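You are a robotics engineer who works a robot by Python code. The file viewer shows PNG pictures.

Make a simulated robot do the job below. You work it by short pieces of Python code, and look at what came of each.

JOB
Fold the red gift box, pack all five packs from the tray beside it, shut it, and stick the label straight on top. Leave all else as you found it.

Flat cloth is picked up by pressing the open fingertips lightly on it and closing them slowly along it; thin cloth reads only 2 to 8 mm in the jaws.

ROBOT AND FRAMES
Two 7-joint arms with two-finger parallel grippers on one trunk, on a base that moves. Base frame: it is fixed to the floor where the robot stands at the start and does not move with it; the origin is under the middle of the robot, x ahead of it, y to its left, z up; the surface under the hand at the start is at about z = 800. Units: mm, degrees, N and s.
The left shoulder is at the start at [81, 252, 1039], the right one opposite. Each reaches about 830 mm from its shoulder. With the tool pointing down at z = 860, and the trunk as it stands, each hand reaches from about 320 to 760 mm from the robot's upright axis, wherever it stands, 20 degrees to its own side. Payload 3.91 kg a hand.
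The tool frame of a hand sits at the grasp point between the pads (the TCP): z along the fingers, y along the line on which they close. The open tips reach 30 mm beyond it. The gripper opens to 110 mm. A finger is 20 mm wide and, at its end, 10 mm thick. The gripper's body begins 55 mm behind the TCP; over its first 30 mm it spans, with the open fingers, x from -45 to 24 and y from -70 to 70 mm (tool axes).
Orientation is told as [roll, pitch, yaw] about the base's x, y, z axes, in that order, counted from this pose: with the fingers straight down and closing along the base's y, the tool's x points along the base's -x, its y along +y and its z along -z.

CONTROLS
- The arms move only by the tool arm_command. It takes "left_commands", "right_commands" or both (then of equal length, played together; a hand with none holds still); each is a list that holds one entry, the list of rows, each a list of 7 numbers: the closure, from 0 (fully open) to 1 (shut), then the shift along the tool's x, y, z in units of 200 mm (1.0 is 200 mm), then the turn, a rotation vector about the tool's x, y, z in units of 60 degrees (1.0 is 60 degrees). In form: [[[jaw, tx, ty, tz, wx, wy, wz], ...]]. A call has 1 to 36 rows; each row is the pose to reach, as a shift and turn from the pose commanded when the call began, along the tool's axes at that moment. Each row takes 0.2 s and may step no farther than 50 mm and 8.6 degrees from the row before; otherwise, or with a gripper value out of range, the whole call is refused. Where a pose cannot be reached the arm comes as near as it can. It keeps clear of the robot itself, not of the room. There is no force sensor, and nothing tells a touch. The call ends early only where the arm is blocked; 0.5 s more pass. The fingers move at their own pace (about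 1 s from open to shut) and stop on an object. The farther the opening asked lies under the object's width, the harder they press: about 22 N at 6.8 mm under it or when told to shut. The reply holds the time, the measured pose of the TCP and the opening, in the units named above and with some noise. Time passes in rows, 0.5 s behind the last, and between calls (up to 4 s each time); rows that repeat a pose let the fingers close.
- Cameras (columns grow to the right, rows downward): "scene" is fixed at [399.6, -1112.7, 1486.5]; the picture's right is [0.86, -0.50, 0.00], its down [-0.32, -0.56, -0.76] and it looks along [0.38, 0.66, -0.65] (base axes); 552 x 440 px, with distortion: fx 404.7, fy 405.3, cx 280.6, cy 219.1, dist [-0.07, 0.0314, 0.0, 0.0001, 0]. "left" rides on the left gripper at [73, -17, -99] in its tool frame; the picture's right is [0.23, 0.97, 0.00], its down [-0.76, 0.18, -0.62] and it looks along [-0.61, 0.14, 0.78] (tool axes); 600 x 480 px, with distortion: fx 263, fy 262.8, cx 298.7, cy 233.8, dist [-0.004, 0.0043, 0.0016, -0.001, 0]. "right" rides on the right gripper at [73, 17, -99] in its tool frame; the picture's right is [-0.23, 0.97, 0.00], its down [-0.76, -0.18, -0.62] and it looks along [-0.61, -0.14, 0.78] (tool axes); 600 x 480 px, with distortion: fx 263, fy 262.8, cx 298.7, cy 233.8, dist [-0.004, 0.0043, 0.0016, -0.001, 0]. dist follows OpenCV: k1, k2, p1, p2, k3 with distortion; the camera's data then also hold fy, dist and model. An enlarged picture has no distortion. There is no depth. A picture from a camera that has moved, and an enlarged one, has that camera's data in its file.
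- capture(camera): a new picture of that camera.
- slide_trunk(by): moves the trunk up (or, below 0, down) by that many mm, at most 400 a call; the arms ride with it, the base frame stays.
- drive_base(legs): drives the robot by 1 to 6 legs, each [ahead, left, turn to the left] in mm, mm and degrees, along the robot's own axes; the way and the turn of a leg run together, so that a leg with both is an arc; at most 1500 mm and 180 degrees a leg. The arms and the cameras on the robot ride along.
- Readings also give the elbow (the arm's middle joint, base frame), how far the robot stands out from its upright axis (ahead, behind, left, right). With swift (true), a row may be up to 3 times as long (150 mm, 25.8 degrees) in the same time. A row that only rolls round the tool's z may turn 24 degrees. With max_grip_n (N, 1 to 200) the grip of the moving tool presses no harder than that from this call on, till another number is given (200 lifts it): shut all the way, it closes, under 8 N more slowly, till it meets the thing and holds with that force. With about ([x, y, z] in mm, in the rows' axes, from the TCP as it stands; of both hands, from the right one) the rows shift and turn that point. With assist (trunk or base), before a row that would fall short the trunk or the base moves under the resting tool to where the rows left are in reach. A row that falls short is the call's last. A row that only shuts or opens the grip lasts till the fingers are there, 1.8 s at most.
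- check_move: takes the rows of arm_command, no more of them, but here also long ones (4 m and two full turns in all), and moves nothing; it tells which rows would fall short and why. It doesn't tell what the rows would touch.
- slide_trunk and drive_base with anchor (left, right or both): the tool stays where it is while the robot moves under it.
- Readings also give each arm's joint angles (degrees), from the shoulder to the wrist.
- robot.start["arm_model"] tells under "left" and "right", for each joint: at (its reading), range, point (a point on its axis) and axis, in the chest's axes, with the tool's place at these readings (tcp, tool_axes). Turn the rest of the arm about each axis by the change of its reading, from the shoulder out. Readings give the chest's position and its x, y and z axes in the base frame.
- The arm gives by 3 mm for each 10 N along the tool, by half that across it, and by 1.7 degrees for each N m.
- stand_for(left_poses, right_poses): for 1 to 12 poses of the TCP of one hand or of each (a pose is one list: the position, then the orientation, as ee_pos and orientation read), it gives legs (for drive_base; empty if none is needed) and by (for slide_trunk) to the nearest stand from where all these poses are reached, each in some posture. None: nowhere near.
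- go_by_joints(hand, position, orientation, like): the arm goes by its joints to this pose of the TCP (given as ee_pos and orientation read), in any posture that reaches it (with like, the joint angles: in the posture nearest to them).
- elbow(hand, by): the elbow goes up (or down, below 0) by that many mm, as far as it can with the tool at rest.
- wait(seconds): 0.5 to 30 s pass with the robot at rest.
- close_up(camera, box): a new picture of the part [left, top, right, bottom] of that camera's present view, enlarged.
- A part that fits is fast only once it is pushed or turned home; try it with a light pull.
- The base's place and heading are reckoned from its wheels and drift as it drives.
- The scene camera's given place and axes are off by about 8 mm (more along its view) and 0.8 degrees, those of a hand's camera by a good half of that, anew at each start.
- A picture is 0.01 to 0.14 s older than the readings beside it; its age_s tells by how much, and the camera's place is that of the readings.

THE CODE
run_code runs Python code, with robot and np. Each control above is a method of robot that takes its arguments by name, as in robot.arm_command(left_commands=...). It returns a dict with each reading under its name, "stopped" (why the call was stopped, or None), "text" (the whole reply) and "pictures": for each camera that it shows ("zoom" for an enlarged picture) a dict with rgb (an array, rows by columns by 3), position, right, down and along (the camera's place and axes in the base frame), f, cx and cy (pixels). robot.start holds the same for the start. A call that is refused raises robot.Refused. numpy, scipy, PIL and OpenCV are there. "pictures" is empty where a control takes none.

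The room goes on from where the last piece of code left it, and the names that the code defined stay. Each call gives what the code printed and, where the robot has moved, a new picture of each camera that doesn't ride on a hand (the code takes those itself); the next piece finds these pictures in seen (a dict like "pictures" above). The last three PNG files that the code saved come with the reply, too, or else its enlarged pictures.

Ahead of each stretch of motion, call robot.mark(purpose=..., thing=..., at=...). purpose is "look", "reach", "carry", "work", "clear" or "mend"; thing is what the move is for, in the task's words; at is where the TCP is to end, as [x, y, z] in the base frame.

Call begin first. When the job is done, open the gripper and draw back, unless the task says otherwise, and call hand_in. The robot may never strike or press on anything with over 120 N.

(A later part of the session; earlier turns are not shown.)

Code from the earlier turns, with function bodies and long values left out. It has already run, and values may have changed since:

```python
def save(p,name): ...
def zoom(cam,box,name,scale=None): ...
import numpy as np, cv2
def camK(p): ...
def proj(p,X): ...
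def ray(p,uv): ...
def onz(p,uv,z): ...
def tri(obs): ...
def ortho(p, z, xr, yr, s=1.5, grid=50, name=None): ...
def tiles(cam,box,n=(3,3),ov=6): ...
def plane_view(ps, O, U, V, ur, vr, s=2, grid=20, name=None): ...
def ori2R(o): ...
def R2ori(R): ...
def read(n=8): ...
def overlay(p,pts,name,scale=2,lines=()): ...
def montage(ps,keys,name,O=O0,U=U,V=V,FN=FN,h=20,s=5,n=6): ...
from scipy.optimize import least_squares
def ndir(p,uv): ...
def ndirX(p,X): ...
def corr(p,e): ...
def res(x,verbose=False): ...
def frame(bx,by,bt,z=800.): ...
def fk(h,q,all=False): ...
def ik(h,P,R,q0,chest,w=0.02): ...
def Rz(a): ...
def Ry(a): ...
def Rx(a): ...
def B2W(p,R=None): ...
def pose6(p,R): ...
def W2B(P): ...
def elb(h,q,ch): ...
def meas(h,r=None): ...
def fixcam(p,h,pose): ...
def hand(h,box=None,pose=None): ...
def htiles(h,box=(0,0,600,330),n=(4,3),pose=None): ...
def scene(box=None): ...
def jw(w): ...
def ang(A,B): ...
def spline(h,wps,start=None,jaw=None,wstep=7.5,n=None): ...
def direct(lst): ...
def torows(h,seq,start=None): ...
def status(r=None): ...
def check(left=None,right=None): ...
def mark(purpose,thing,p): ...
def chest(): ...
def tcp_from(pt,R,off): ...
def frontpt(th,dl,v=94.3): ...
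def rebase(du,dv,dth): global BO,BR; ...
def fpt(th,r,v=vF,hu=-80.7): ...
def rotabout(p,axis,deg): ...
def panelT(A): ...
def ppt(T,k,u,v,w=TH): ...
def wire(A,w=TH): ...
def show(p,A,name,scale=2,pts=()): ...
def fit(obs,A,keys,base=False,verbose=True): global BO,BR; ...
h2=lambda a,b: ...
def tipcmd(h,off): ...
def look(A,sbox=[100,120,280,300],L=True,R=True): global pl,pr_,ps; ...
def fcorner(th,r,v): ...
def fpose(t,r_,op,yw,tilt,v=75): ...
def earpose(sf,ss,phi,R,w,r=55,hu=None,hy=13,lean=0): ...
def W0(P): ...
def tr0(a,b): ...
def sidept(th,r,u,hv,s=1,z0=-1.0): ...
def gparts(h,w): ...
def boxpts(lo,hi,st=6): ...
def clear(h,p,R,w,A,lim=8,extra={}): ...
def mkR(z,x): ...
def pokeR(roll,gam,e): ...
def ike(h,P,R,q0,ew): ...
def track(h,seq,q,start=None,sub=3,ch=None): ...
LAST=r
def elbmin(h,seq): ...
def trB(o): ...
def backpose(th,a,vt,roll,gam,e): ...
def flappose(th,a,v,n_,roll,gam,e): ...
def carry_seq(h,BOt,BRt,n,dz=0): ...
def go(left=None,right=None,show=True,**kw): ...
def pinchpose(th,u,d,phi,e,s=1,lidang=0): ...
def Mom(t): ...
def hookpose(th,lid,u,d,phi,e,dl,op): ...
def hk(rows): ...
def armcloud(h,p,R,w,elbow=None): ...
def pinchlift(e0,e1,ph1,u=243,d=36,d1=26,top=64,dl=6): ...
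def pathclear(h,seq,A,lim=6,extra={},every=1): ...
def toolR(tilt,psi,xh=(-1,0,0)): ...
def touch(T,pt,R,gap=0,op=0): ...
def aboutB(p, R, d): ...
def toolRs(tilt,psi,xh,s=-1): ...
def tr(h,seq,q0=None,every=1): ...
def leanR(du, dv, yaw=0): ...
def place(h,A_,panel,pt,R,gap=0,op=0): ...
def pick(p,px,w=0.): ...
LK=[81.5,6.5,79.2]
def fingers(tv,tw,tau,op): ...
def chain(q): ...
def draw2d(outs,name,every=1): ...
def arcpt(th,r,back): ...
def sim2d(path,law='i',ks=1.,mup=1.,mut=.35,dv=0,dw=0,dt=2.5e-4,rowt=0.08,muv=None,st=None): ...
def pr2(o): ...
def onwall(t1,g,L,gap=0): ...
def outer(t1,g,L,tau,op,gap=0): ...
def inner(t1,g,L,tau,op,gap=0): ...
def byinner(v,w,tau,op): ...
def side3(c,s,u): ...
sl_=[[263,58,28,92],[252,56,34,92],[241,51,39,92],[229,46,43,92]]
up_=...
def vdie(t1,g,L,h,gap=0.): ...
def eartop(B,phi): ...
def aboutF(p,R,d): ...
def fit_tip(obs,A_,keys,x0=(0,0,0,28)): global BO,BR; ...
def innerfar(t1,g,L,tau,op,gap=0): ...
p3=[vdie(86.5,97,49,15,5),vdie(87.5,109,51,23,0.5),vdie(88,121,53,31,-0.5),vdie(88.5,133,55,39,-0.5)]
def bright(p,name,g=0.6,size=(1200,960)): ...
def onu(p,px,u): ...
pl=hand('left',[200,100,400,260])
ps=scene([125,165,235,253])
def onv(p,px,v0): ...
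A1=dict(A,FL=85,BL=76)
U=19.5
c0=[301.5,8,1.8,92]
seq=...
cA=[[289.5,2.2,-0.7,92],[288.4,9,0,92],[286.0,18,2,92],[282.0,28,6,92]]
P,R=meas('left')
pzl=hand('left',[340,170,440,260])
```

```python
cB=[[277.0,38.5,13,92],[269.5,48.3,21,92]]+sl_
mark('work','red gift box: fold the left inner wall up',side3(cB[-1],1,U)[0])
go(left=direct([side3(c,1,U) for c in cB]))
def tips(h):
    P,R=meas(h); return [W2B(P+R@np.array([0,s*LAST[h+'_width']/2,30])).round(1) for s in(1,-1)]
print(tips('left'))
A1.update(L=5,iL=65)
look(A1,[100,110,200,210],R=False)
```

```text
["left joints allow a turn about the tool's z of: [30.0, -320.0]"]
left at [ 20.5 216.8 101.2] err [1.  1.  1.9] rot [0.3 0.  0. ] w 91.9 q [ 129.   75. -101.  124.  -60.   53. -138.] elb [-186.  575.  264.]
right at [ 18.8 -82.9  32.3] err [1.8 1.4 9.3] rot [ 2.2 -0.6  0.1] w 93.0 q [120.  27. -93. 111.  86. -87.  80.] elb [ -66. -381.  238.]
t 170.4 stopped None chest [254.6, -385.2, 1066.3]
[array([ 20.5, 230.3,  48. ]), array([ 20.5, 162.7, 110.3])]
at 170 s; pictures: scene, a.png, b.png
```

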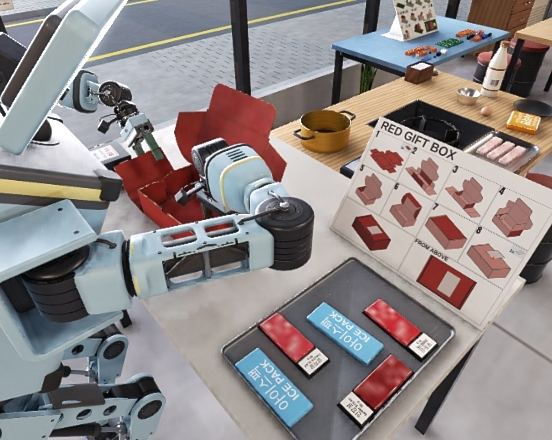

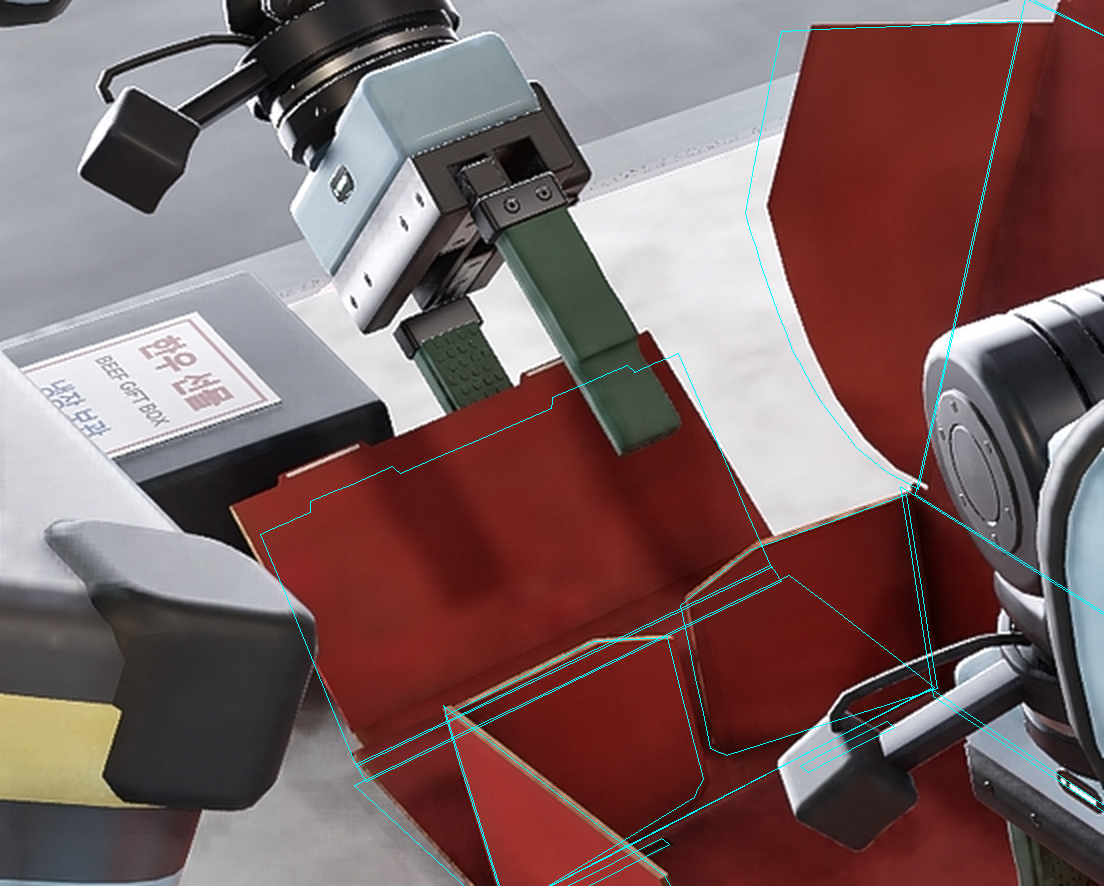

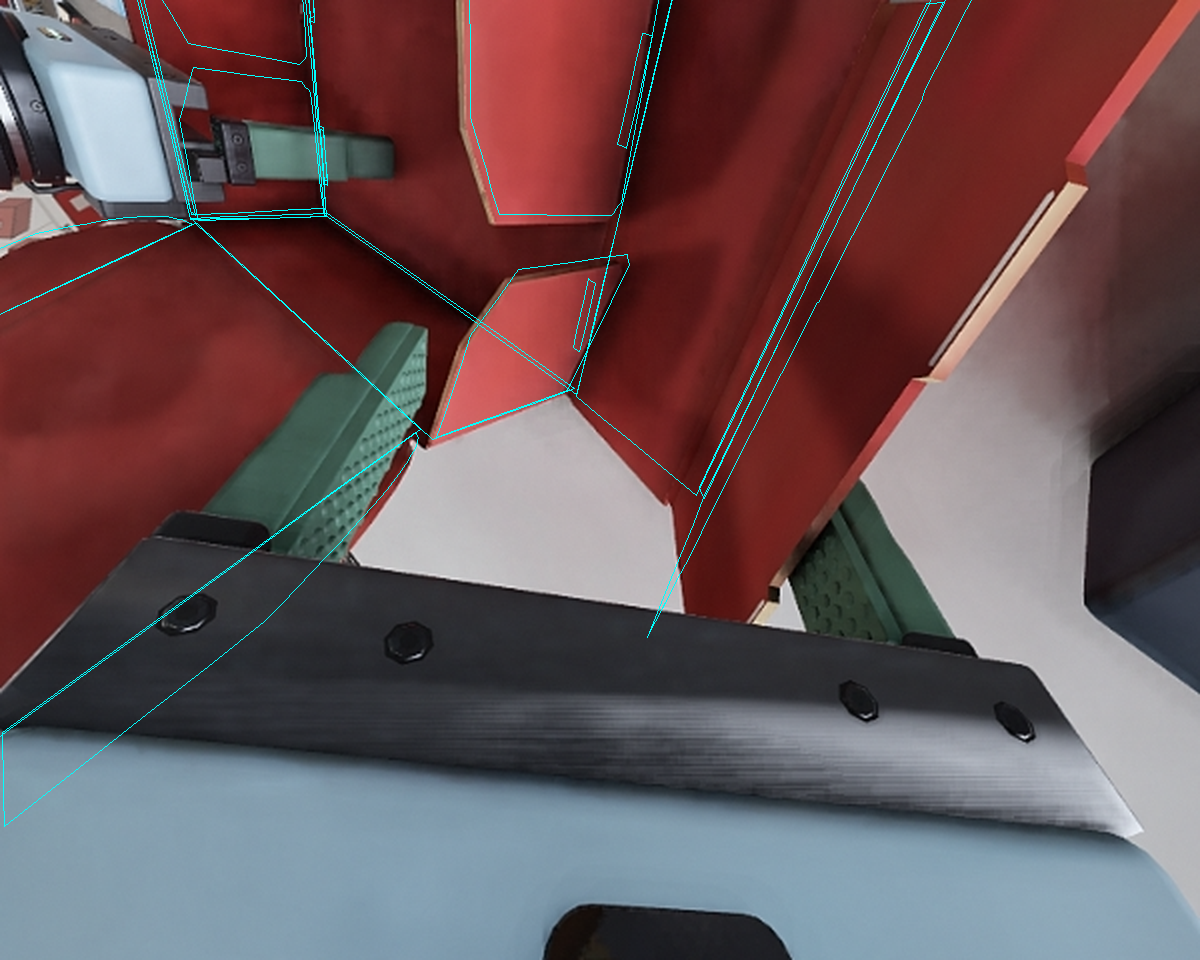

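```python
obs=[(ps,h2(231,507),'iL',-76,295.7),(ps,h2(650,331),'iL',76,295.7),(pl,h2(667,503),'L',83,210),(pl,h2(921,379),'iL',-27.5,295.7),(pl,h2(1067,162),'iL',-59,295.7),(pl,h2(772,588),'iL',27.5,295.7)]
x=fit(obs,A1,['L','iL'],base=True)
x=fit(obs,A1,['L','iL'])
print(LK)
def Lof(t1,g,X):
    P=chain(np.radians([t1,g/2,g/2])); t=(P[3]-P[2])/LK[2]; n=np.array([-t[1],t[0]]); d=np.array(X)-P[2]; return d@t,-(d@n)-1.2
print(Lof(x[0],x[1],(230.3,48)))
def solve(X,L):
    s=least_squares(lambda z:onwall(z[0],z[1],L)-np.array(X),[45,80]); return s.x.round(1)
for c in up_: print(c,[solve(c[:2],L) for L in(34,38,43)])
```

```text
{'L': np.float64(15.1), 'iL': np.float64(34.5)} base [ 1.25 -2.05 -0.35] res mm [ 1.7 -0.4  1.1 -0.4 -0.2  0.9 -0.1 -0.7  1.3 -0.8  0.1 -0.6]
{'L': np.float64(15.4), 'iL': np.float64(36.5)} base [] res mm [-1.3 -1.1 -1.9 -1.7  2.2  0.7  0.1 -3.5  2.7 -6.3 -0.3 -1.5]
[81.5, 6.5, 79.2]
(np.float64(27.939918316654186), np.float64(-0.4454177477504304))
[np.float64(225.60428535035797), np.float64(58.32436662472616), 44, 92] [array([15.4, 52.9]), array([11.9, 60.6]), array([ 8., 68.])]
[np.float64(211.60550008458304), np.float64(77.26517831025727), 45, 92] [array([27.4, 52.9]), array([23.9, 60.6]), array([20., 68.])]
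[np.float64(191.52717029255479), np.float64(95.21837827689065), 45, 92] [array([41.5, 51.4]), array([38. , 59.4]), array([34., 67.])]
[np.float64(165.78842010856067), np.float64(108.62394999164091), 45, 92] [array([56.6, 49.9]), array([53. , 58.1]), array([49., 66.])]
[np.float64(139.34939780271637), np.float64(114.91036318621846), 44, 92] [array([70.7, 48.3]), array([67.1, 56.9]), array([63., 65.])]
[np.float64(114.80550254856256), np.float64(114.37730198598966), 42, 92] [array([82.9, 49. ]), array([79.3, 57.5]), array([75.2, 65.4])]
[np.float64(98.12644114673256), np.float64(110.32657213385643), 40, 92] [array([91. , 51.2]), array([87.4, 59.2]), array([83.4, 66.8])]
[np.float64(89.26238297836846), np.float64(106.1743442118557), 39, 92] [array([95. , 54.5]), array([91.6, 61.9]), array([87.7, 69.1])]
at 170 s; pictures: none, as the robot has not moved
```

```python
import time
done=[[301,-1.0,2,92],[300,-1.8,2,92],[294.5,-1.8,2,92],[289.5,-1.8,2,92]]+cA+cB
sts={}
for law,mu in [('i',1.0),('i',1.45),('k',1.45)]:
    t0=time.time(); o=sim2d(done,law=law,mup=mu); q=o[-1][0]; sts[law,mu]=o[-1][6]
    print(law,mu,q.round(1),Lof(q[0],q[1]+q[2],np.array(done[-1][:2])+o[-1][1]),o[-1][3],round(time.time()-t0,1))
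```

```text
i 1.0 [18.2 14.3 13.5] (np.float64(23.930941490922315), np.float64(0.7404233825333459)) [('v', 0, 3, 7)] 4.3
i 1.45 [17.1 15.7 14.2] (np.float64(25.172337178826517), np.float64(-0.15433491524568588)) [('v', 0, 3, 7), ('f', 0, 2, 0)] 4.2
k 1.45 [ 0.2 35.5 35.2] (np.float64(45.10330620946193), np.float64(-0.603531339920632)) [('f', 0, 2, 0)] 4.3
at 170 s; pictures: none, as the robot has not moved
```

```python
L0=28
upL=[outer(t,g,L0,tau,92) for t,g,tau in [(22,46,44),(34,54,44),(47,60,43),(59,65,42),(69,70,40),(76,76,37)]]
X=upL[-1]
swL=[outer(78,80,L0,35,70),outer(79,82,L0,33,48),outer(80,83,L0,31,28),outer(80,84,L0,27,18)]
swL+=[innerfar(81,85,52,19,16),innerfar(82,86,53,14,30),innerfar(83,87,53,12,48),innerfar(84,88,53,12,66),inner(84.5,90,49,15,80)]
p3L=[vdie(85.5,97,49,15,6),vdie(86.5,108,51,22,2),vdie(87.5,120,53,30,0.5),vdie(88.5,133,55,39,-0.5)]
print(np.round(upL+swL+p3L,1)); print(np.round(p3,1))
for key in [('i',1.45),('i',1.0)]:
    o=sim2d([done[-1]]+upL+swL+p3L,law=key[0],mup=key[1],st=sts[key])
    print(key,[(round(a[0][0]),round(a[0][1]+a[0][2]),round(a[2])) for a in o])
    if key[1]>1.2: draw2d(o,'a.png')
```

```text
[[220.3  61.8  44.   92. ]
 [201.4  80.4  44.   92. ]
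 [178.5  94.3  43.   92. ]
 [155.6 101.4  42.   92. ]
 [135.8 102.9  40.   92. ]
 [121.4 100.4  37.   92. ]
 [116.9  98.3  35.   70. ]
 [114.7  97.1  33.   48. ]
 [112.8  96.3  31.   28. ]
 [112.6  95.8  27.   18. ]
 [112.1  92.4  19.   16. ]
 [123.3  89.7  14.   30. ]
 [139.3  85.6  12.   48. ]
 [155.   80.1  12.   66. ]
 [160.8  72.5  15.   80. ]
 [140.9  66.9  17.9  62.6]
 [135.3  60.4  14.6  58.4]
 [132.4  52.6  10.7  54.4]
 [130.3  43.7   7.4  48. ]]
[[138.7  67.2  17.1  61.6]
 [132.8  59.6  14.   56.7]
 [131.   51.6  10.6  53. ]
 [130.3  43.7   7.4  48. ]]
('i', 1.45) [(28, 22, 7), (40, 33, 7), (52, 41, 8), (64, 47, 7), (73, 54, 6), (80, 61, 5), (82, 64, 5), (82, 66, 4), (83, 68, 3), (83, 71, 3), (82, 79, 3), (74, 92, 4), (72, 96, 3), (63, 105, 3), (57, 95, 15), (69, 104, 20), (72, 111, 22), (73, 125, 25), (46, 151, 54)]
('i', 1.0) [(30, 18, 5), (42, 23, 5), (55, 29, 6), (67, 36, 7), (76, 44, 6), (83, 53, 5), (84, 58, 4), (79, 67, 6), (65, 85, 11), (57, 96, 12), (55, 104, 10), (57, 107, 14), (58, 108, 1), (59, 108, 1), (54, 103, 11), (54, 123, 18), (40, 140, 6), (37, 147, 3), (33, 155, 2)]
at 170 s; pictures: a.png
```

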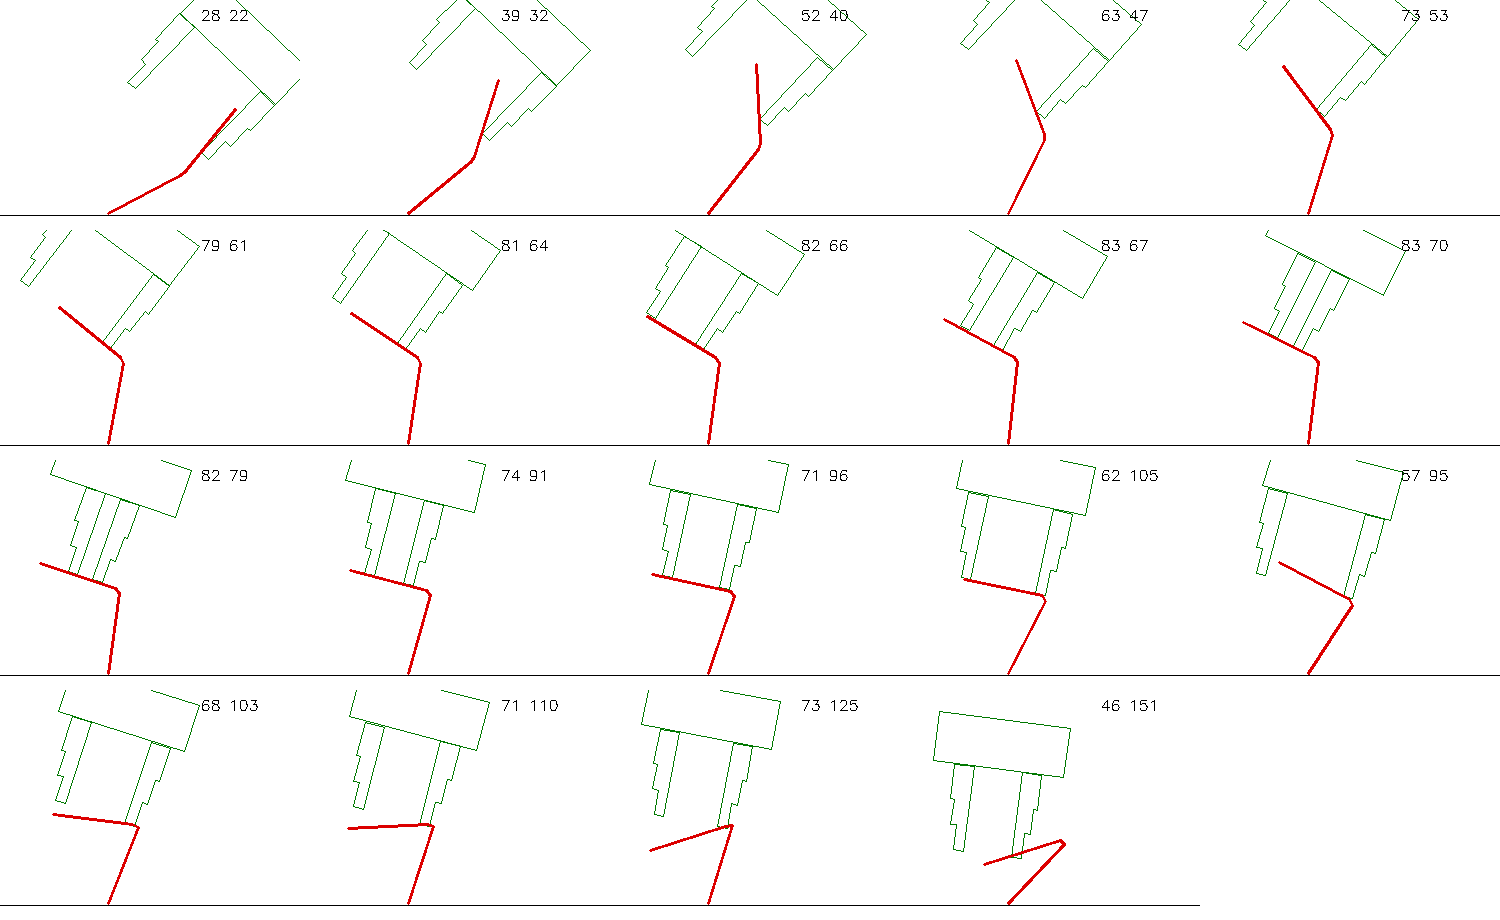

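```python
L0=26
upL=[outer(t,g,L0,tau,92) for t,g,tau in [(24,38,44),(36,44,44),(49,50,44),(61,56,44),(72,62,44),(80,67,43)]]
swL=[outer(81,68,L0,43,70),outer(81,68,L0,43,48),outer(81,68,L0,42,28),outer(81,68,L0,40,18),outer(81,68,L0,33,18)]
swL+=[innerfar(81,69,53,25,18),innerfar(81,70,53,17,20),innerfar(81,71,53,13,36),innerfar(81,72,53,12,54),innerfar(81,74,53,12,72),innerfar(82,80,54,14,82)]
p3L=[inner(84,89,48,17,74),vdie(85.5,97,49,15,6),vdie(86.5,108,51,22,2),vdie(87.5,120,53,30,0.5),vdie(88.5,133,55,39,-0.5)]
print(np.round(upL+swL+p3L,1))
for key in [('i',1.45),('i',1.0)]:
    o=sim2d([done[-1]]+upL+swL+p3L,law=key[0],mup=key[1],st=sts[key])
    print(key,[(round(a[0][0]),round(a[0][1]+a[0][2]),round(a[2])) for a in o])
    if key[1]>1.2: draw2d(o,'a.png')
```

```text
[[221.   61.2  44.   92. ]
 [203.6  80.   44.   92. ]
 [180.9  94.8  44.   92. ]
 [157.4 102.7  44.   92. ]
 [135.  104.6  44.   92. ]
 [118.9 102.6  43.   92. ]
 [116.8 102.   43.   70. ]
 [116.8 102.   43.   48. ]
 [116.8 102.   42.   28. ]
 [116.8 102.   40.   18. ]
 [116.8 102.   33.   18. ]
 [118.5 103.3  25.   18. ]
 [121.3 105.5  17.   20. ]
 [136.9 103.1  13.   36. ]
 [154.2  99.3  12.   54. ]
 [170.9  93.9  12.   72. ]
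 [174.7  83.   14.   82. ]
 [156.2  72.7  17.   74. ]
 [140.9  66.9  17.9  62.6]
 [135.3  60.4  14.6  58.4]
 [132.4  52.6  10.7  54.4]
 [130.3  43.7   7.4  48. ]]
('i', 1.45) [(28, 22, 6), (40, 28, 7), (52, 35, 8), (64, 42, 7), (75, 49, 6), (82, 54, 5), (84, 54, 5), (84, 54, 6), (83, 55, 4), (83, 57, 3), (82, 63, 3), (81, 66, 3), (81, 67, 3), (81, 68, 2), (81, 69, 2), (81, 71, 2), (83, 77, 3), (87, 82, 3), (89, 90, 3), (91, 102, 2), (94, 115, 2), (94, 129, 4)]
('i', 1.0) [(29, 17, 4), (41, 22, 5), (54, 28, 6), (66, 35, 6), (77, 43, 6), (84, 49, 5), (85, 49, 4), (80, 55, 6), (66, 74, 13), (74, 77, 92), (74, 75, 4), (73, 78, 3), (73, 79, 2), (73, 80, 2), (73, 80, 2), (73, 82, 2), (75, 86, 2), (80, 91, 2), (82, 97, 3), (84, 107, 3), (86, 117, 4), (87, 130, 6)]
at 170 s; pictures: a.png
```

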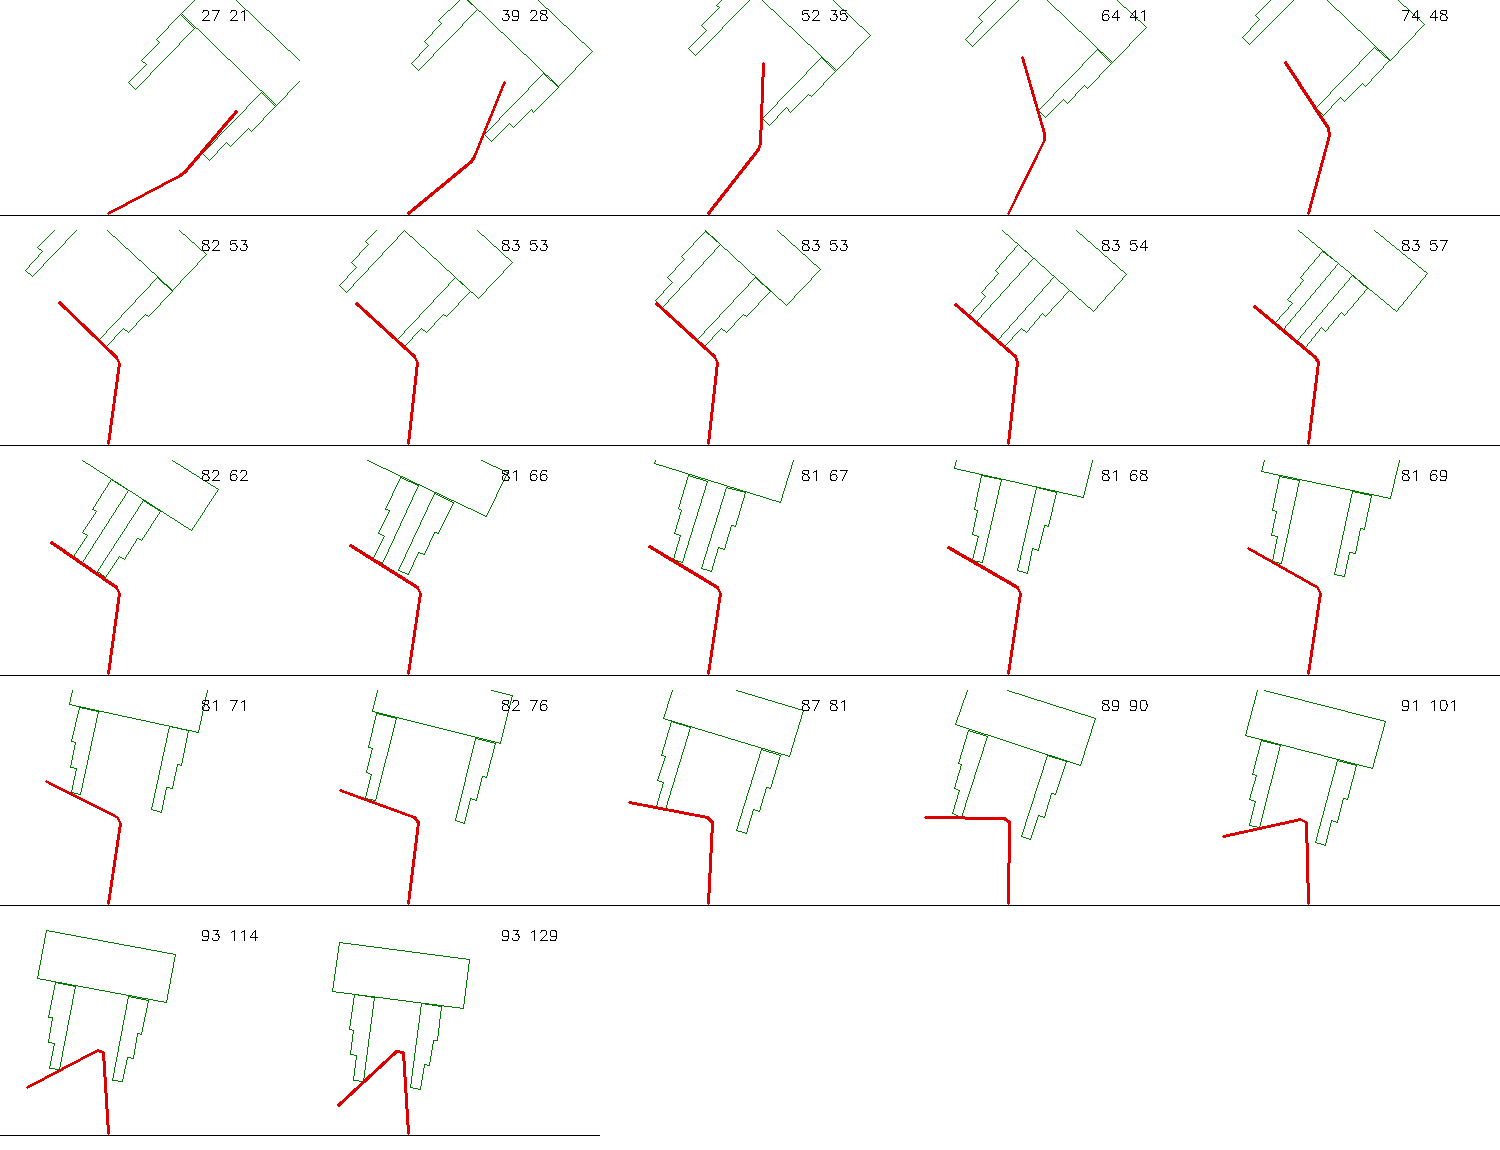

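```python
seq=direct([side3(c,1,U) for c in upL])
print({k:v for k,v in pathclear('left',seq,A1,15).items() if k.split('/')[1] in('fL','lid','holder','B','F')}); elbmin('left',seq)
mark('work','red gift box: raise the left wall',side3(upL[-1],1,U)[0])
go(left=seq)
print(tips('left'))
A1.update(L=81,iL=58,FL=88,BL=86)
look(A1,[110,110,210,210],R=False)
```

```text
{}
elbow min w 267.0 end [-106.  517.  300.] q min [ 130.   57. -100.  124.  -65.   48. -137.] max [ 136.   74.  -98.  125.  -59.   53. -115.]
["left joints allow a turn about the tool's z of: [60.0, -310.0]"]
left at [ 19.6 107.6 156.5] err [0.1 1.9 0.6] rot [ 0.3 -0.1  0. ] w 91.6 q [ 136.   57.  -98.  125.  -65.   49. -115.] elb [-104.  521.  299.]
right at [ 18.8 -82.9  32.3] err [1.8 1.4 9.3] rot [ 2.2 -0.5  0.1] w 93.0 q [120.  27. -93. 111.  86. -87.  80.] elb [ -66. -378.  239.]
t 172.0 stopped None chest [254.4, -385.2, 1066.5]
[array([ 19.7, 120.9, 103.4]), array([ 19.6,  53.6, 165.5])]
at 172 s; pictures: scene, a.png, b.png
```

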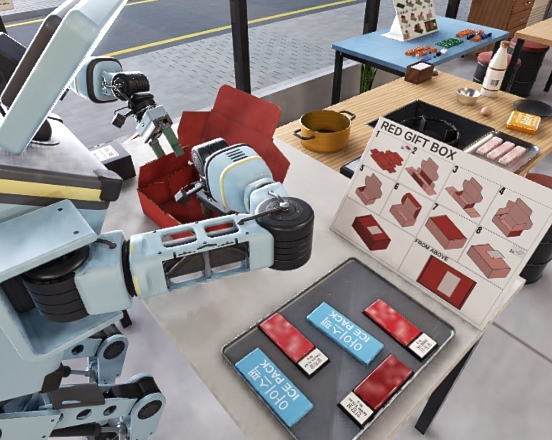

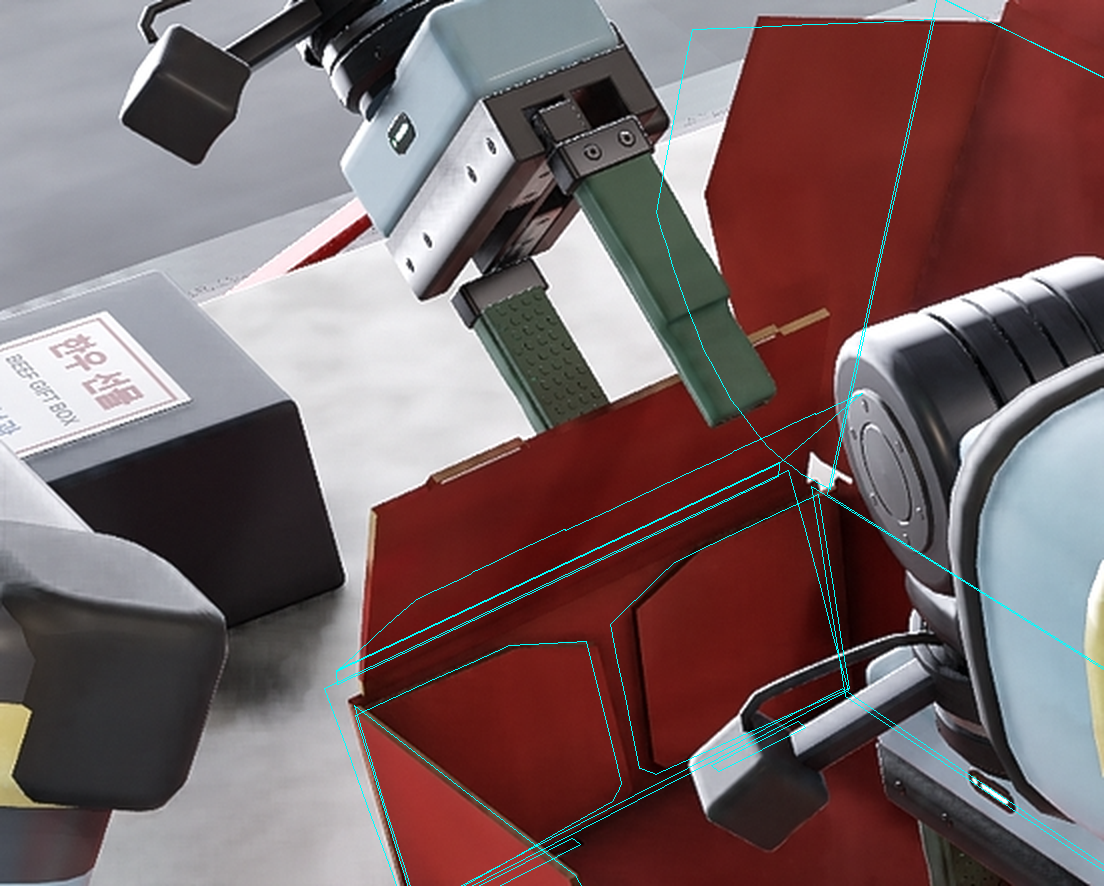

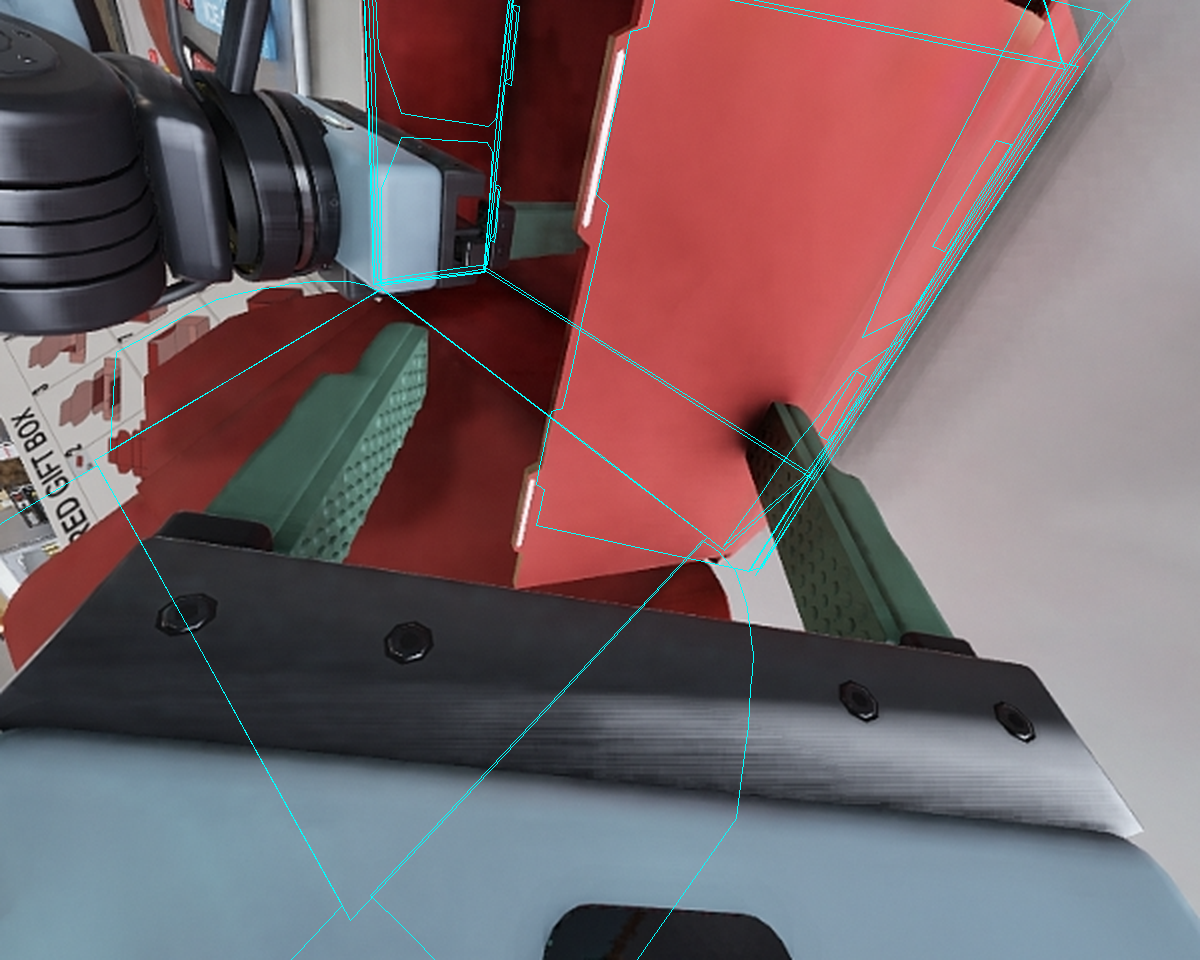

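```python
obs=[(ps,h2(373,510),'iL',-76,295.7),(ps,h2(828,311),'iL',76,295.7),(pl,h2(516,587),'iL',76,295.7),(pl,h2(585,246),'iL',-27.5,295.7),(pl,h2(637,30),'iL',-59,295.7),(pl,h2(727,555),'L',83,210,0),(ps,h2(350,704),'L',-83,210)]
x=fit(obs,A1,['L','iL'],base=True)
x=fit(obs,A1,['L','iL'])
print(Lof(x[0],x[1],(120.9,103.4)))
A1.update(L=x[0],iL=x[1])
obs=[(ps,h2(757,16),'fL',290.6,189),(ps,h2(706,194),'fL',233,189),(ps,h2(1003,20),'fL',316,117.6),(ps,h2(851,482),'fL',165,117.6),(ps,h2(637,606),'BL',144.8,202.7),(ps,h2(678,565),'BL',157,178),(ps,h2(652,762),'BL',85,198)]
y=fit(obs,A1,['B','lid','fL','BL'])
pq=hand('right',[150,40,230,160]); bright(pq,'c.png',0.5)
A1.update(zip(['B','lid','fL','BL'],y)); ps=scene([120,140,200,220]); show(ps,A1,'a.png'); pr_=hand('right'); show(pr_,A1,'b.png')
```

```text
{'L': np.float64(81.8), 'iL': np.float64(31.8)} base [  0.59 -12.95  -0.52] res mm [-0.2  0.1 -0.2  0.  -0.6 -0.1  1.  -0.6  0.  -0.4 -0.   1.   1.3 -0. ]
{'L': np.float64(90.9), 'iL': np.float64(22.4)} base [] res mm [-1.5  0.3 -2.  -0.4 -0.7 -0.3  0.4 -2.4 -0.8 -3.5  0.9  0.7 -0.2  0.6]
(np.float64(15.116956603844246), np.float64(0.006431338338969139))
{'B': np.float64(85.2), 'lid': np.float64(-27.6), 'fL': np.float64(33.1), 'BL': np.float64(88.2)} base [] res mm [ 0.9  0.1 -1.  -0.1 -0.9  1.8 -2.   0.3 -3.9  1.   4.  -5.   2.2  1.1]
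at 172 s; pictures: c.png, a.png, b.png
```

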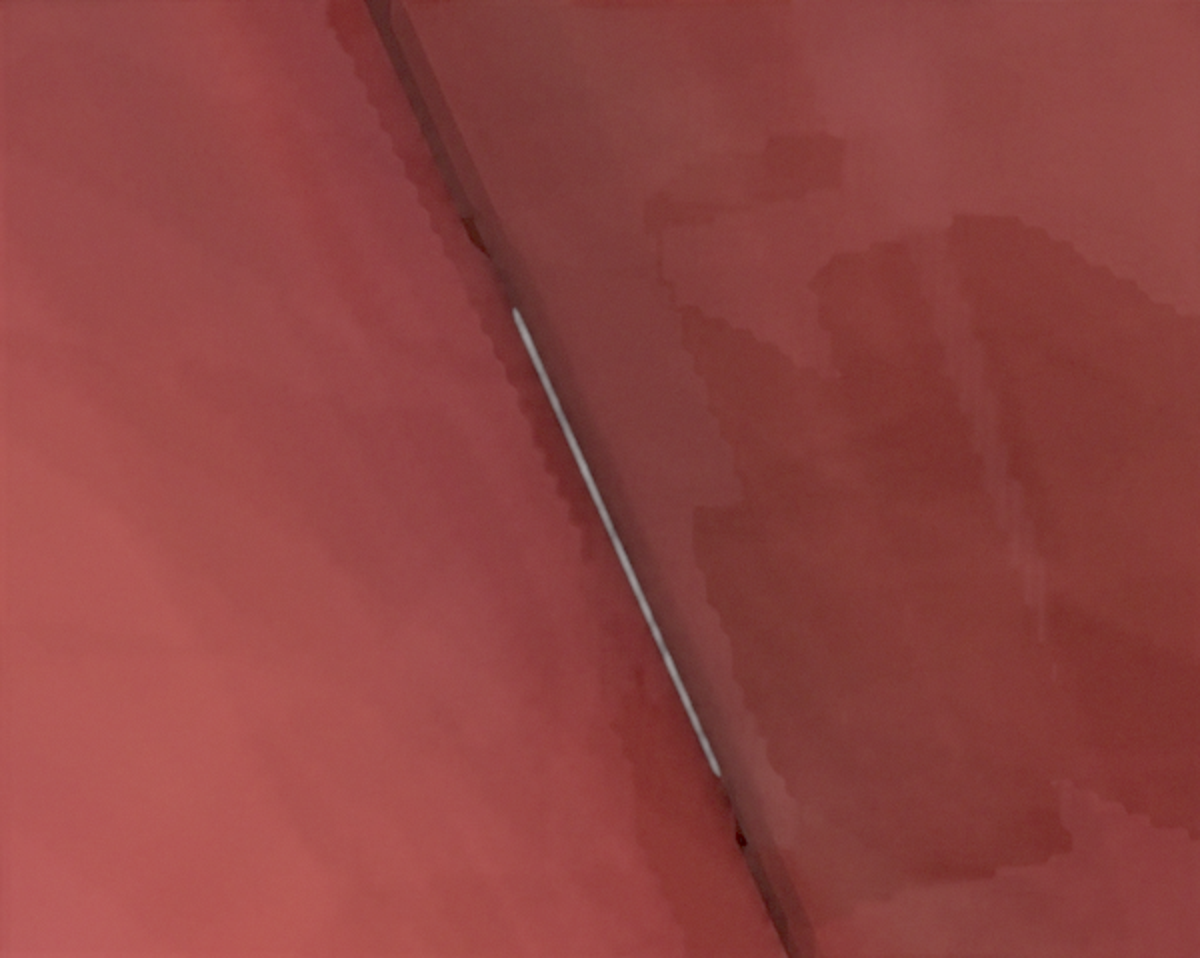

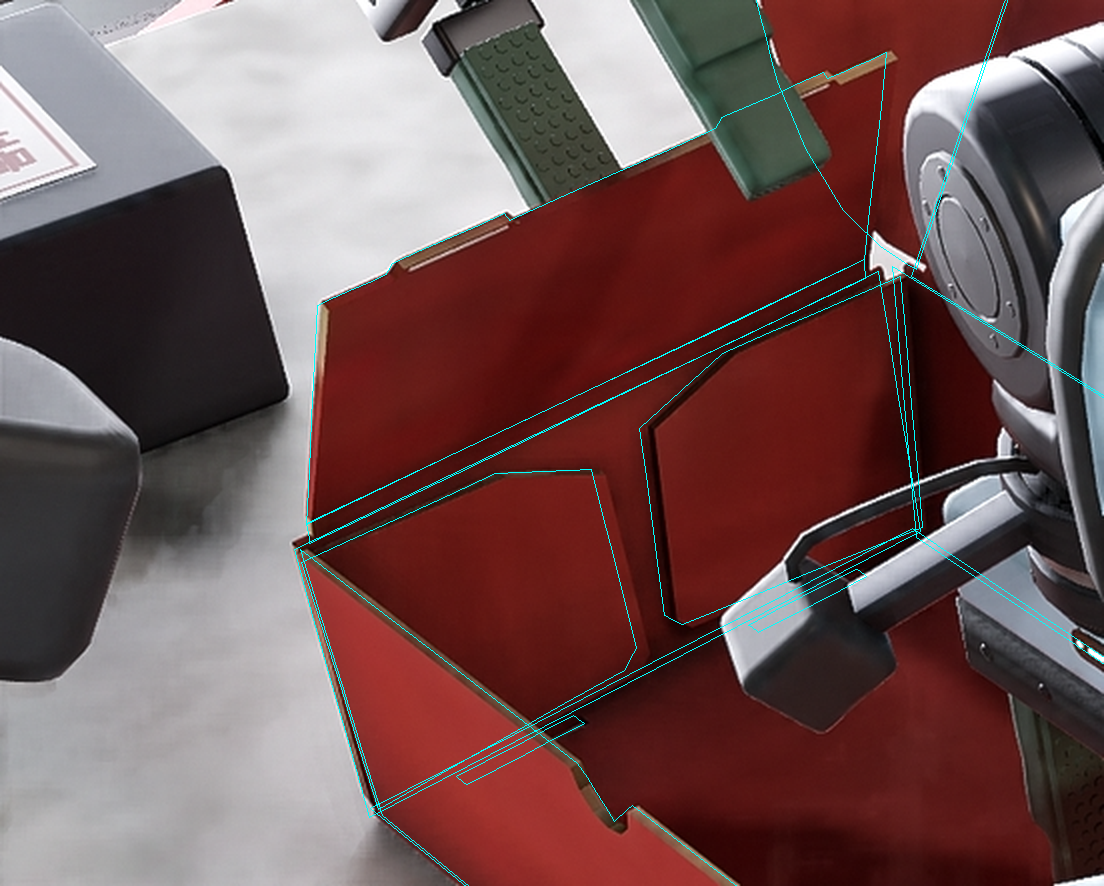

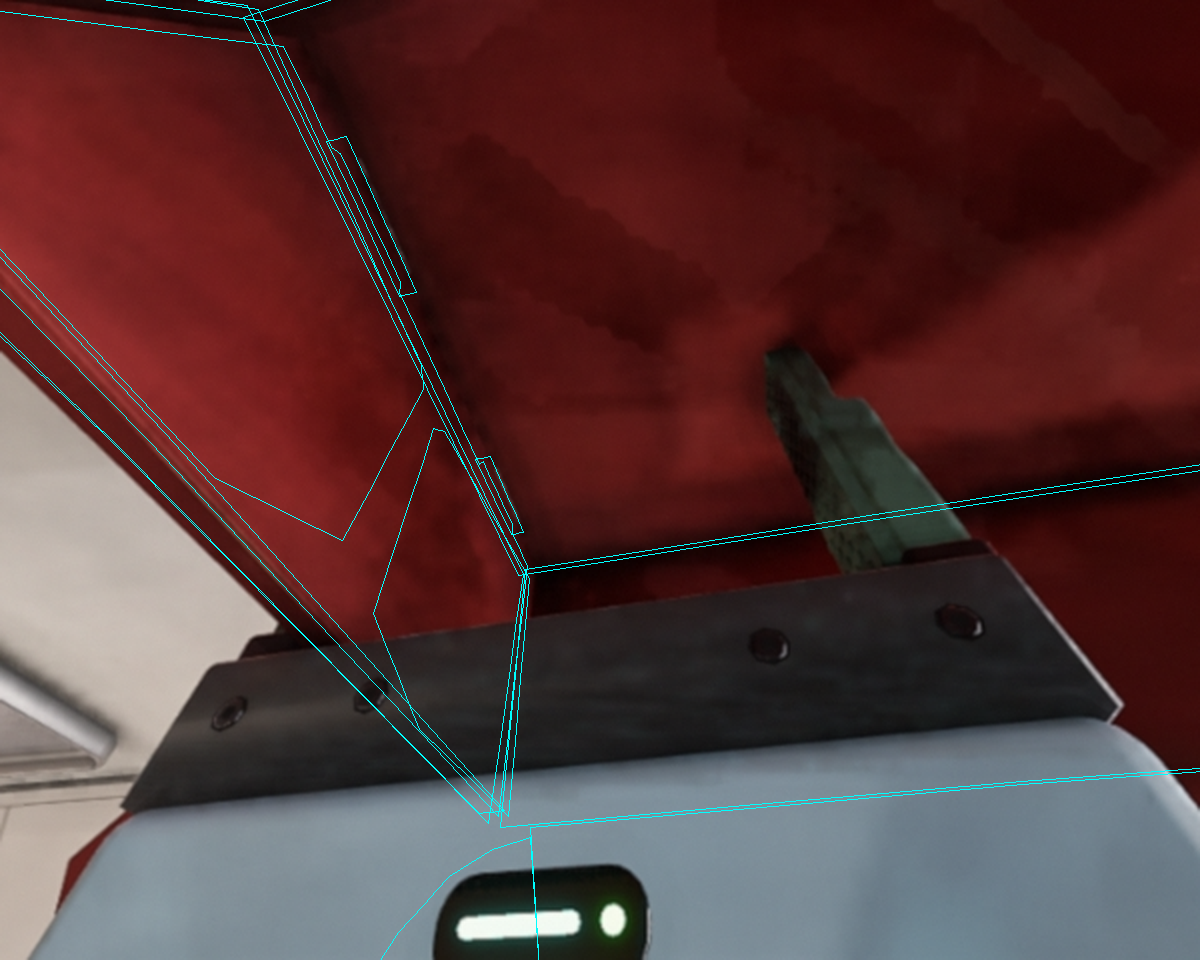

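```python
sts={}
for mu,mv in [(1.45,.4),(1.45,.65),(1.45,.9)]:
    o=sim2d(done[2:]+upL,law='i',mup=mu,muv=mv); sts[mv]=o[-1][6]
    print(mu,mv,[(round(a[0][0]),round(a[0][1]+a[0][2])) for a in o[-8:]])
```

```text
1.45 0.4 [(14, 33), (17, 30), (29, 17), (43, 17), (57, 19), (70, 22), (82, 24), (90, 26)]
1.45 0.65 [(14, 33), (17, 30), (29, 17), (42, 18), (56, 21), (69, 26), (80, 31), (88, 37)]
1.45 0.9 [(14, 33), (17, 30), (29, 17), (42, 21), (55, 26), (67, 33), (77, 40), (85, 47)]
at 172 s; pictures: none, as the robot has not moved
```

```python
o=sim2d(done[2:]+upL,law='i',mup=1.45,muv=.35); st0=o[-1][6]; print(o[-1][0])
L0=37
sA=[outer(84,24,26,43,92),outer(81,28,39,43,92),outer(80,42,L0,43,92),outer(80,56,L0,43,92),outer(80,68,L0,43,92)]
sB=[outer(80,70,L0,43,70),outer(80,70,L0,43,48),outer(80,70,L0,42,26),outer(80,70,L0,38,12),outer(80,70,L0,31,10)]
sB+=[innerfar(80,71,56,23,10),innerfar(80,71,56,16,18),innerfar(80,72,56,13,36),innerfar(80,73,56,12,54),innerfar(80,75,56,12,72),innerfar(80,81,56,14,82)]
sC=[inner(81,90,49,17,76),vdie(82.5,98,49,15,7),vdie(84,108,51,22,3),vdie(86,120,53,30,1),vdie(88,133,55,39,-0.5)]
print(np.round(sA+sB+sC,1))
for mv in (.3,.4):
    o=sim2d([upL[-1]]+sA+sB+sC,law='i',mup=1.45,muv=mv,mut=mv,st=st0)
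    print(mv,[(round(a[0][0]),round(a[0][1]+a[0][2]),round(a[2])) for a in o])
draw2d(o,'a.png')
```

```text
[90.61 14.62 10.54]
[[129.4 113.8  43.   92. ]
 [129.1 125.4  43.   92. ]
 [122.8 119.9  43.   92. ]
 [114.9 114.2  43.   92. ]
 [109.3 108.   43.   92. ]
 [108.5 106.9  43.   70. ]
 [108.5 106.9  43.   48. ]
 [108.5 106.9  42.   26. ]
 [108.5 106.9  38.   12. ]
 [108.5 106.9  31.   10. ]
 [109.9 107.7  23.   10. ]
 [118.4 107.8  16.   18. ]
 [135.7 104.3  13.   36. ]
 [153.  100.5  12.   54. ]
 [169.6  94.9  12.   72. ]
 [176.1  84.2  14.   82. ]
 [161.9  73.6  17.   76. ]
 [145.3  66.1  19.9  63.3]
 [138.9  59.9  16.9  59.4]
 [134.3  52.4  12.2  54.9]
 [130.7  43.6   7.9  48. ]]
0.3 [(84, 22, 7), (81, 28, 4), (81, 36, 4), (86, 38, 3), (90, 41, 3), (90, 41, 4), (87, 45, 4), (72, 66, 11), (60, 87, 12), (66, 87, 62), (65, 88, 2), (65, 88, 1), (66, 88, 1), (66, 89, 1), (66, 90, 1), (66, 95, 1), (69, 99, 1), (76, 101, 3), (81, 108, 3), (84, 119, 4), (87, 132, 5)]
0.4 [(84, 22, 7), (81, 27, 4), (80, 41, 4), (84, 44, 3), (87, 49, 3), (88, 47, 3), (86, 49, 16), (78, 62, 44), (77, 67, 21), (75, 73, 4), (74, 78, 3), (74, 78, 1), (74, 78, 0), (74, 79, 0), (74, 81, 0), (74, 86, 1), (77, 91, 1), (79, 97, 2), (81, 104, 2), (84, 114, 4), (86, 125, 6)]
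at 172 s; pictures: a.png
```

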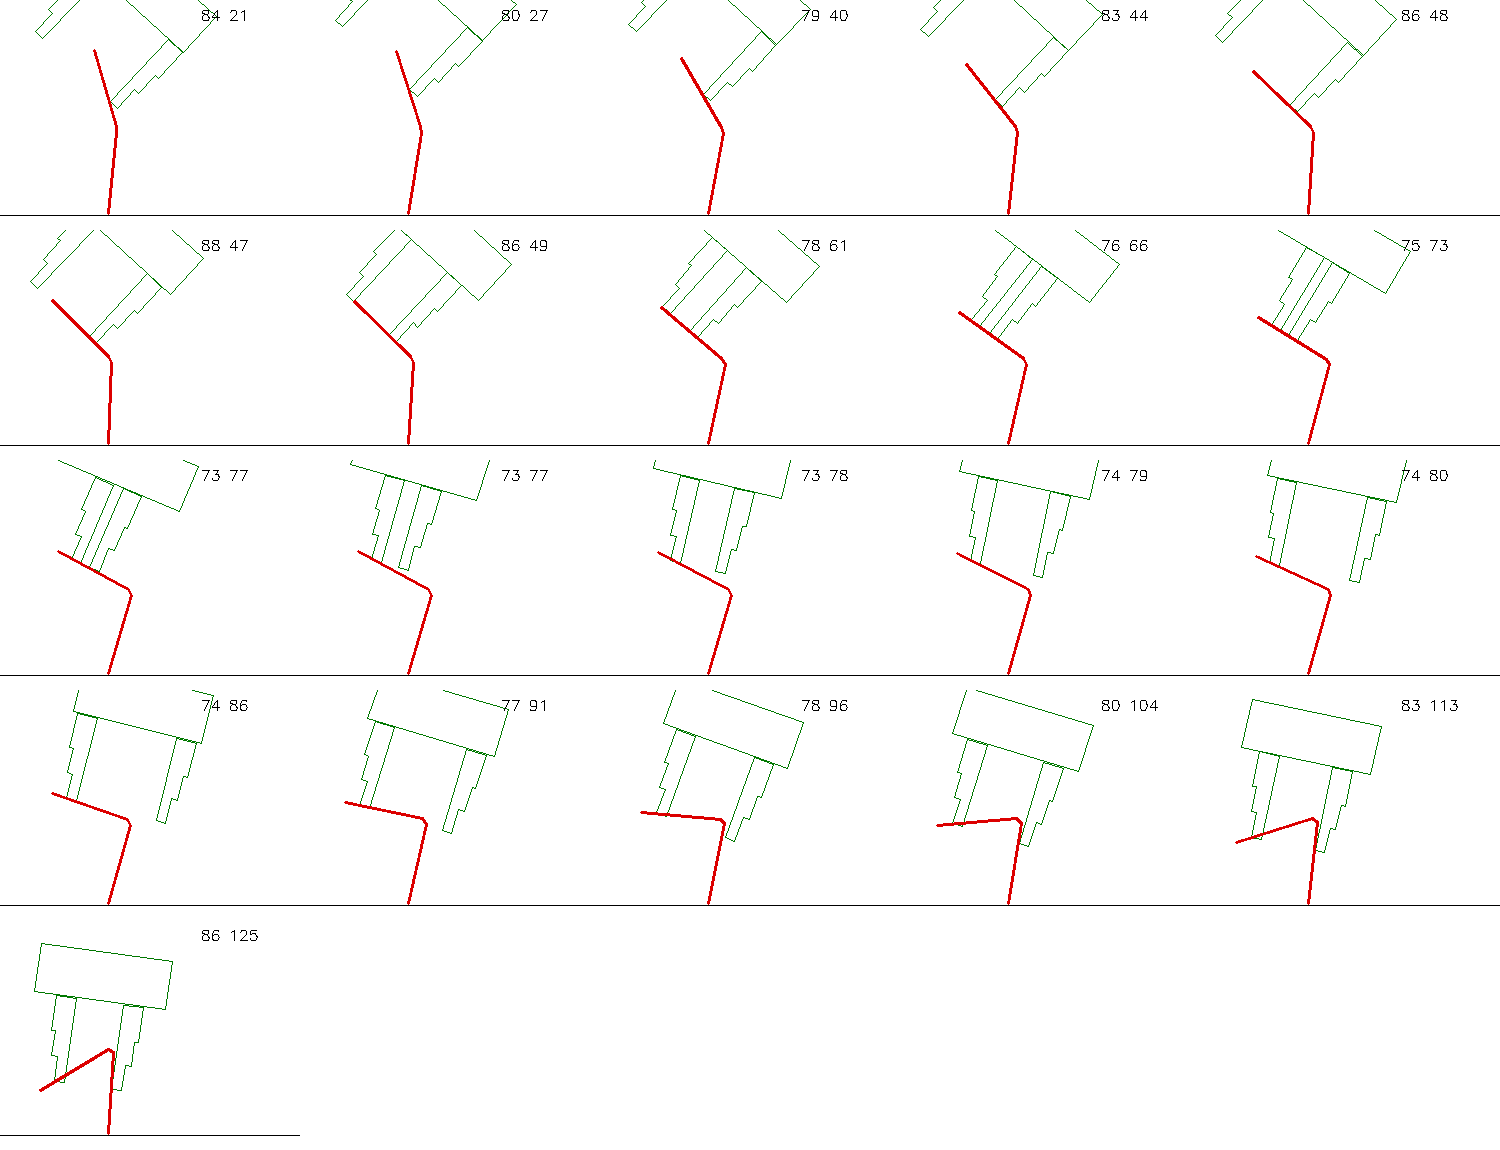

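```python
L0=54
sA=[outer(85,24,28,43,92),outer(81,28,44,44,92),outer(78,38,L0+2,45,92),outer(79,52,L0+1,45,92),outer(81,64,L0,45,80),outer(82,71,L0,45,60)]
sB=[outer(82,72,L0,45,40),outer(82,72,L0,45,20),outer(82,72,L0,42,4),outer(82,72,L0-2,34,4)]
sB+=[innerfar(82,73,63,26,4),innerfar(82,74,61,18,8),innerfar(82,75,59,13,26),innerfar(82,76,58,12,46),innerfar(82,78,58,12,66),innerfar(82,83,58,13,82)]
sC=[inner(82,91,50,17,76),vdie(83,99,50,15,7),vdie(84.5,108,51,22,3),vdie(86,120,53,30,1),vdie(88,133,55,39,-0.5)]
print(np.round(sA+sB+sC,1))
for mv in (.28,.4):
    o=sim2d([upL[-1]]+sA+sB+sC,law='i',mup=1.45,muv=mv,mut=mv,st=st0)
    print(mv,[(round(a[0][0]),round(a[0][1]+a[0][2]),round(a[2])) for a in o])
draw2d(o,'a.png')
```

```text
[[126.8 115.7  43.   92. ]
 [127.5 130.2  44.   92. ]
 [121.2 138.2  45.   92. ]
 [107.2 129.8  45.   92. ]
 [ 95.2 119.6  45.   80. ]
 [ 89.3 113.3  45.   60. ]
 [ 88.8 112.4  45.   40. ]
 [ 88.8 112.4  45.   20. ]
 [ 88.8 112.4  42.    4. ]
 [ 90.6 111.5  34.    4. ]
 [ 92.7 109.2  26.    4. ]
 [ 98.6 107.9  18.    8. ]
 [117.9 103.6  13.   26. ]
 [138.   98.7  12.   46. ]
 [156.7  92.6  12.   66. ]
 [170.2  82.8  13.   82. ]
 [159.1  72.1  17.   76. ]
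 [144.7  66.2  18.3  64. ]
 [138.4  60.   16.4  59.4]
 [134.3  52.4  12.2  54.9]
 [130.7  43.6   7.9  48. ]]
0.28 [(84, 24, 7), (80, 30, 4), (80, 34, 3), (80, 49, 3), (83, 60, 2), (84, 69, 3), (84, 70, 3), (84, 70, 2), (84, 69, 2), (82, 70, 2), (80, 74, 2), (78, 77, 2), (77, 80, 2), (76, 82, 2), (76, 83, 1), (76, 88, 2), (78, 93, 1), (79, 100, 2), (81, 108, 3), (84, 119, 4), (87, 132, 5)]
0.4 [(85, 23, 7), (80, 29, 4), (80, 33, 3), (80, 48, 3), (81, 63, 2), (82, 71, 3), (82, 73, 2), (82, 73, 2), (82, 72, 2), (81, 73, 2), (78, 76, 2), (77, 80, 2), (75, 82, 2), (75, 84, 2), (75, 85, 1), (75, 90, 1), (76, 95, 1), (77, 102, 3), (81, 108, 3), (84, 119, 4), (86, 132, 6)]
at 172 s; pictures: a.png
```

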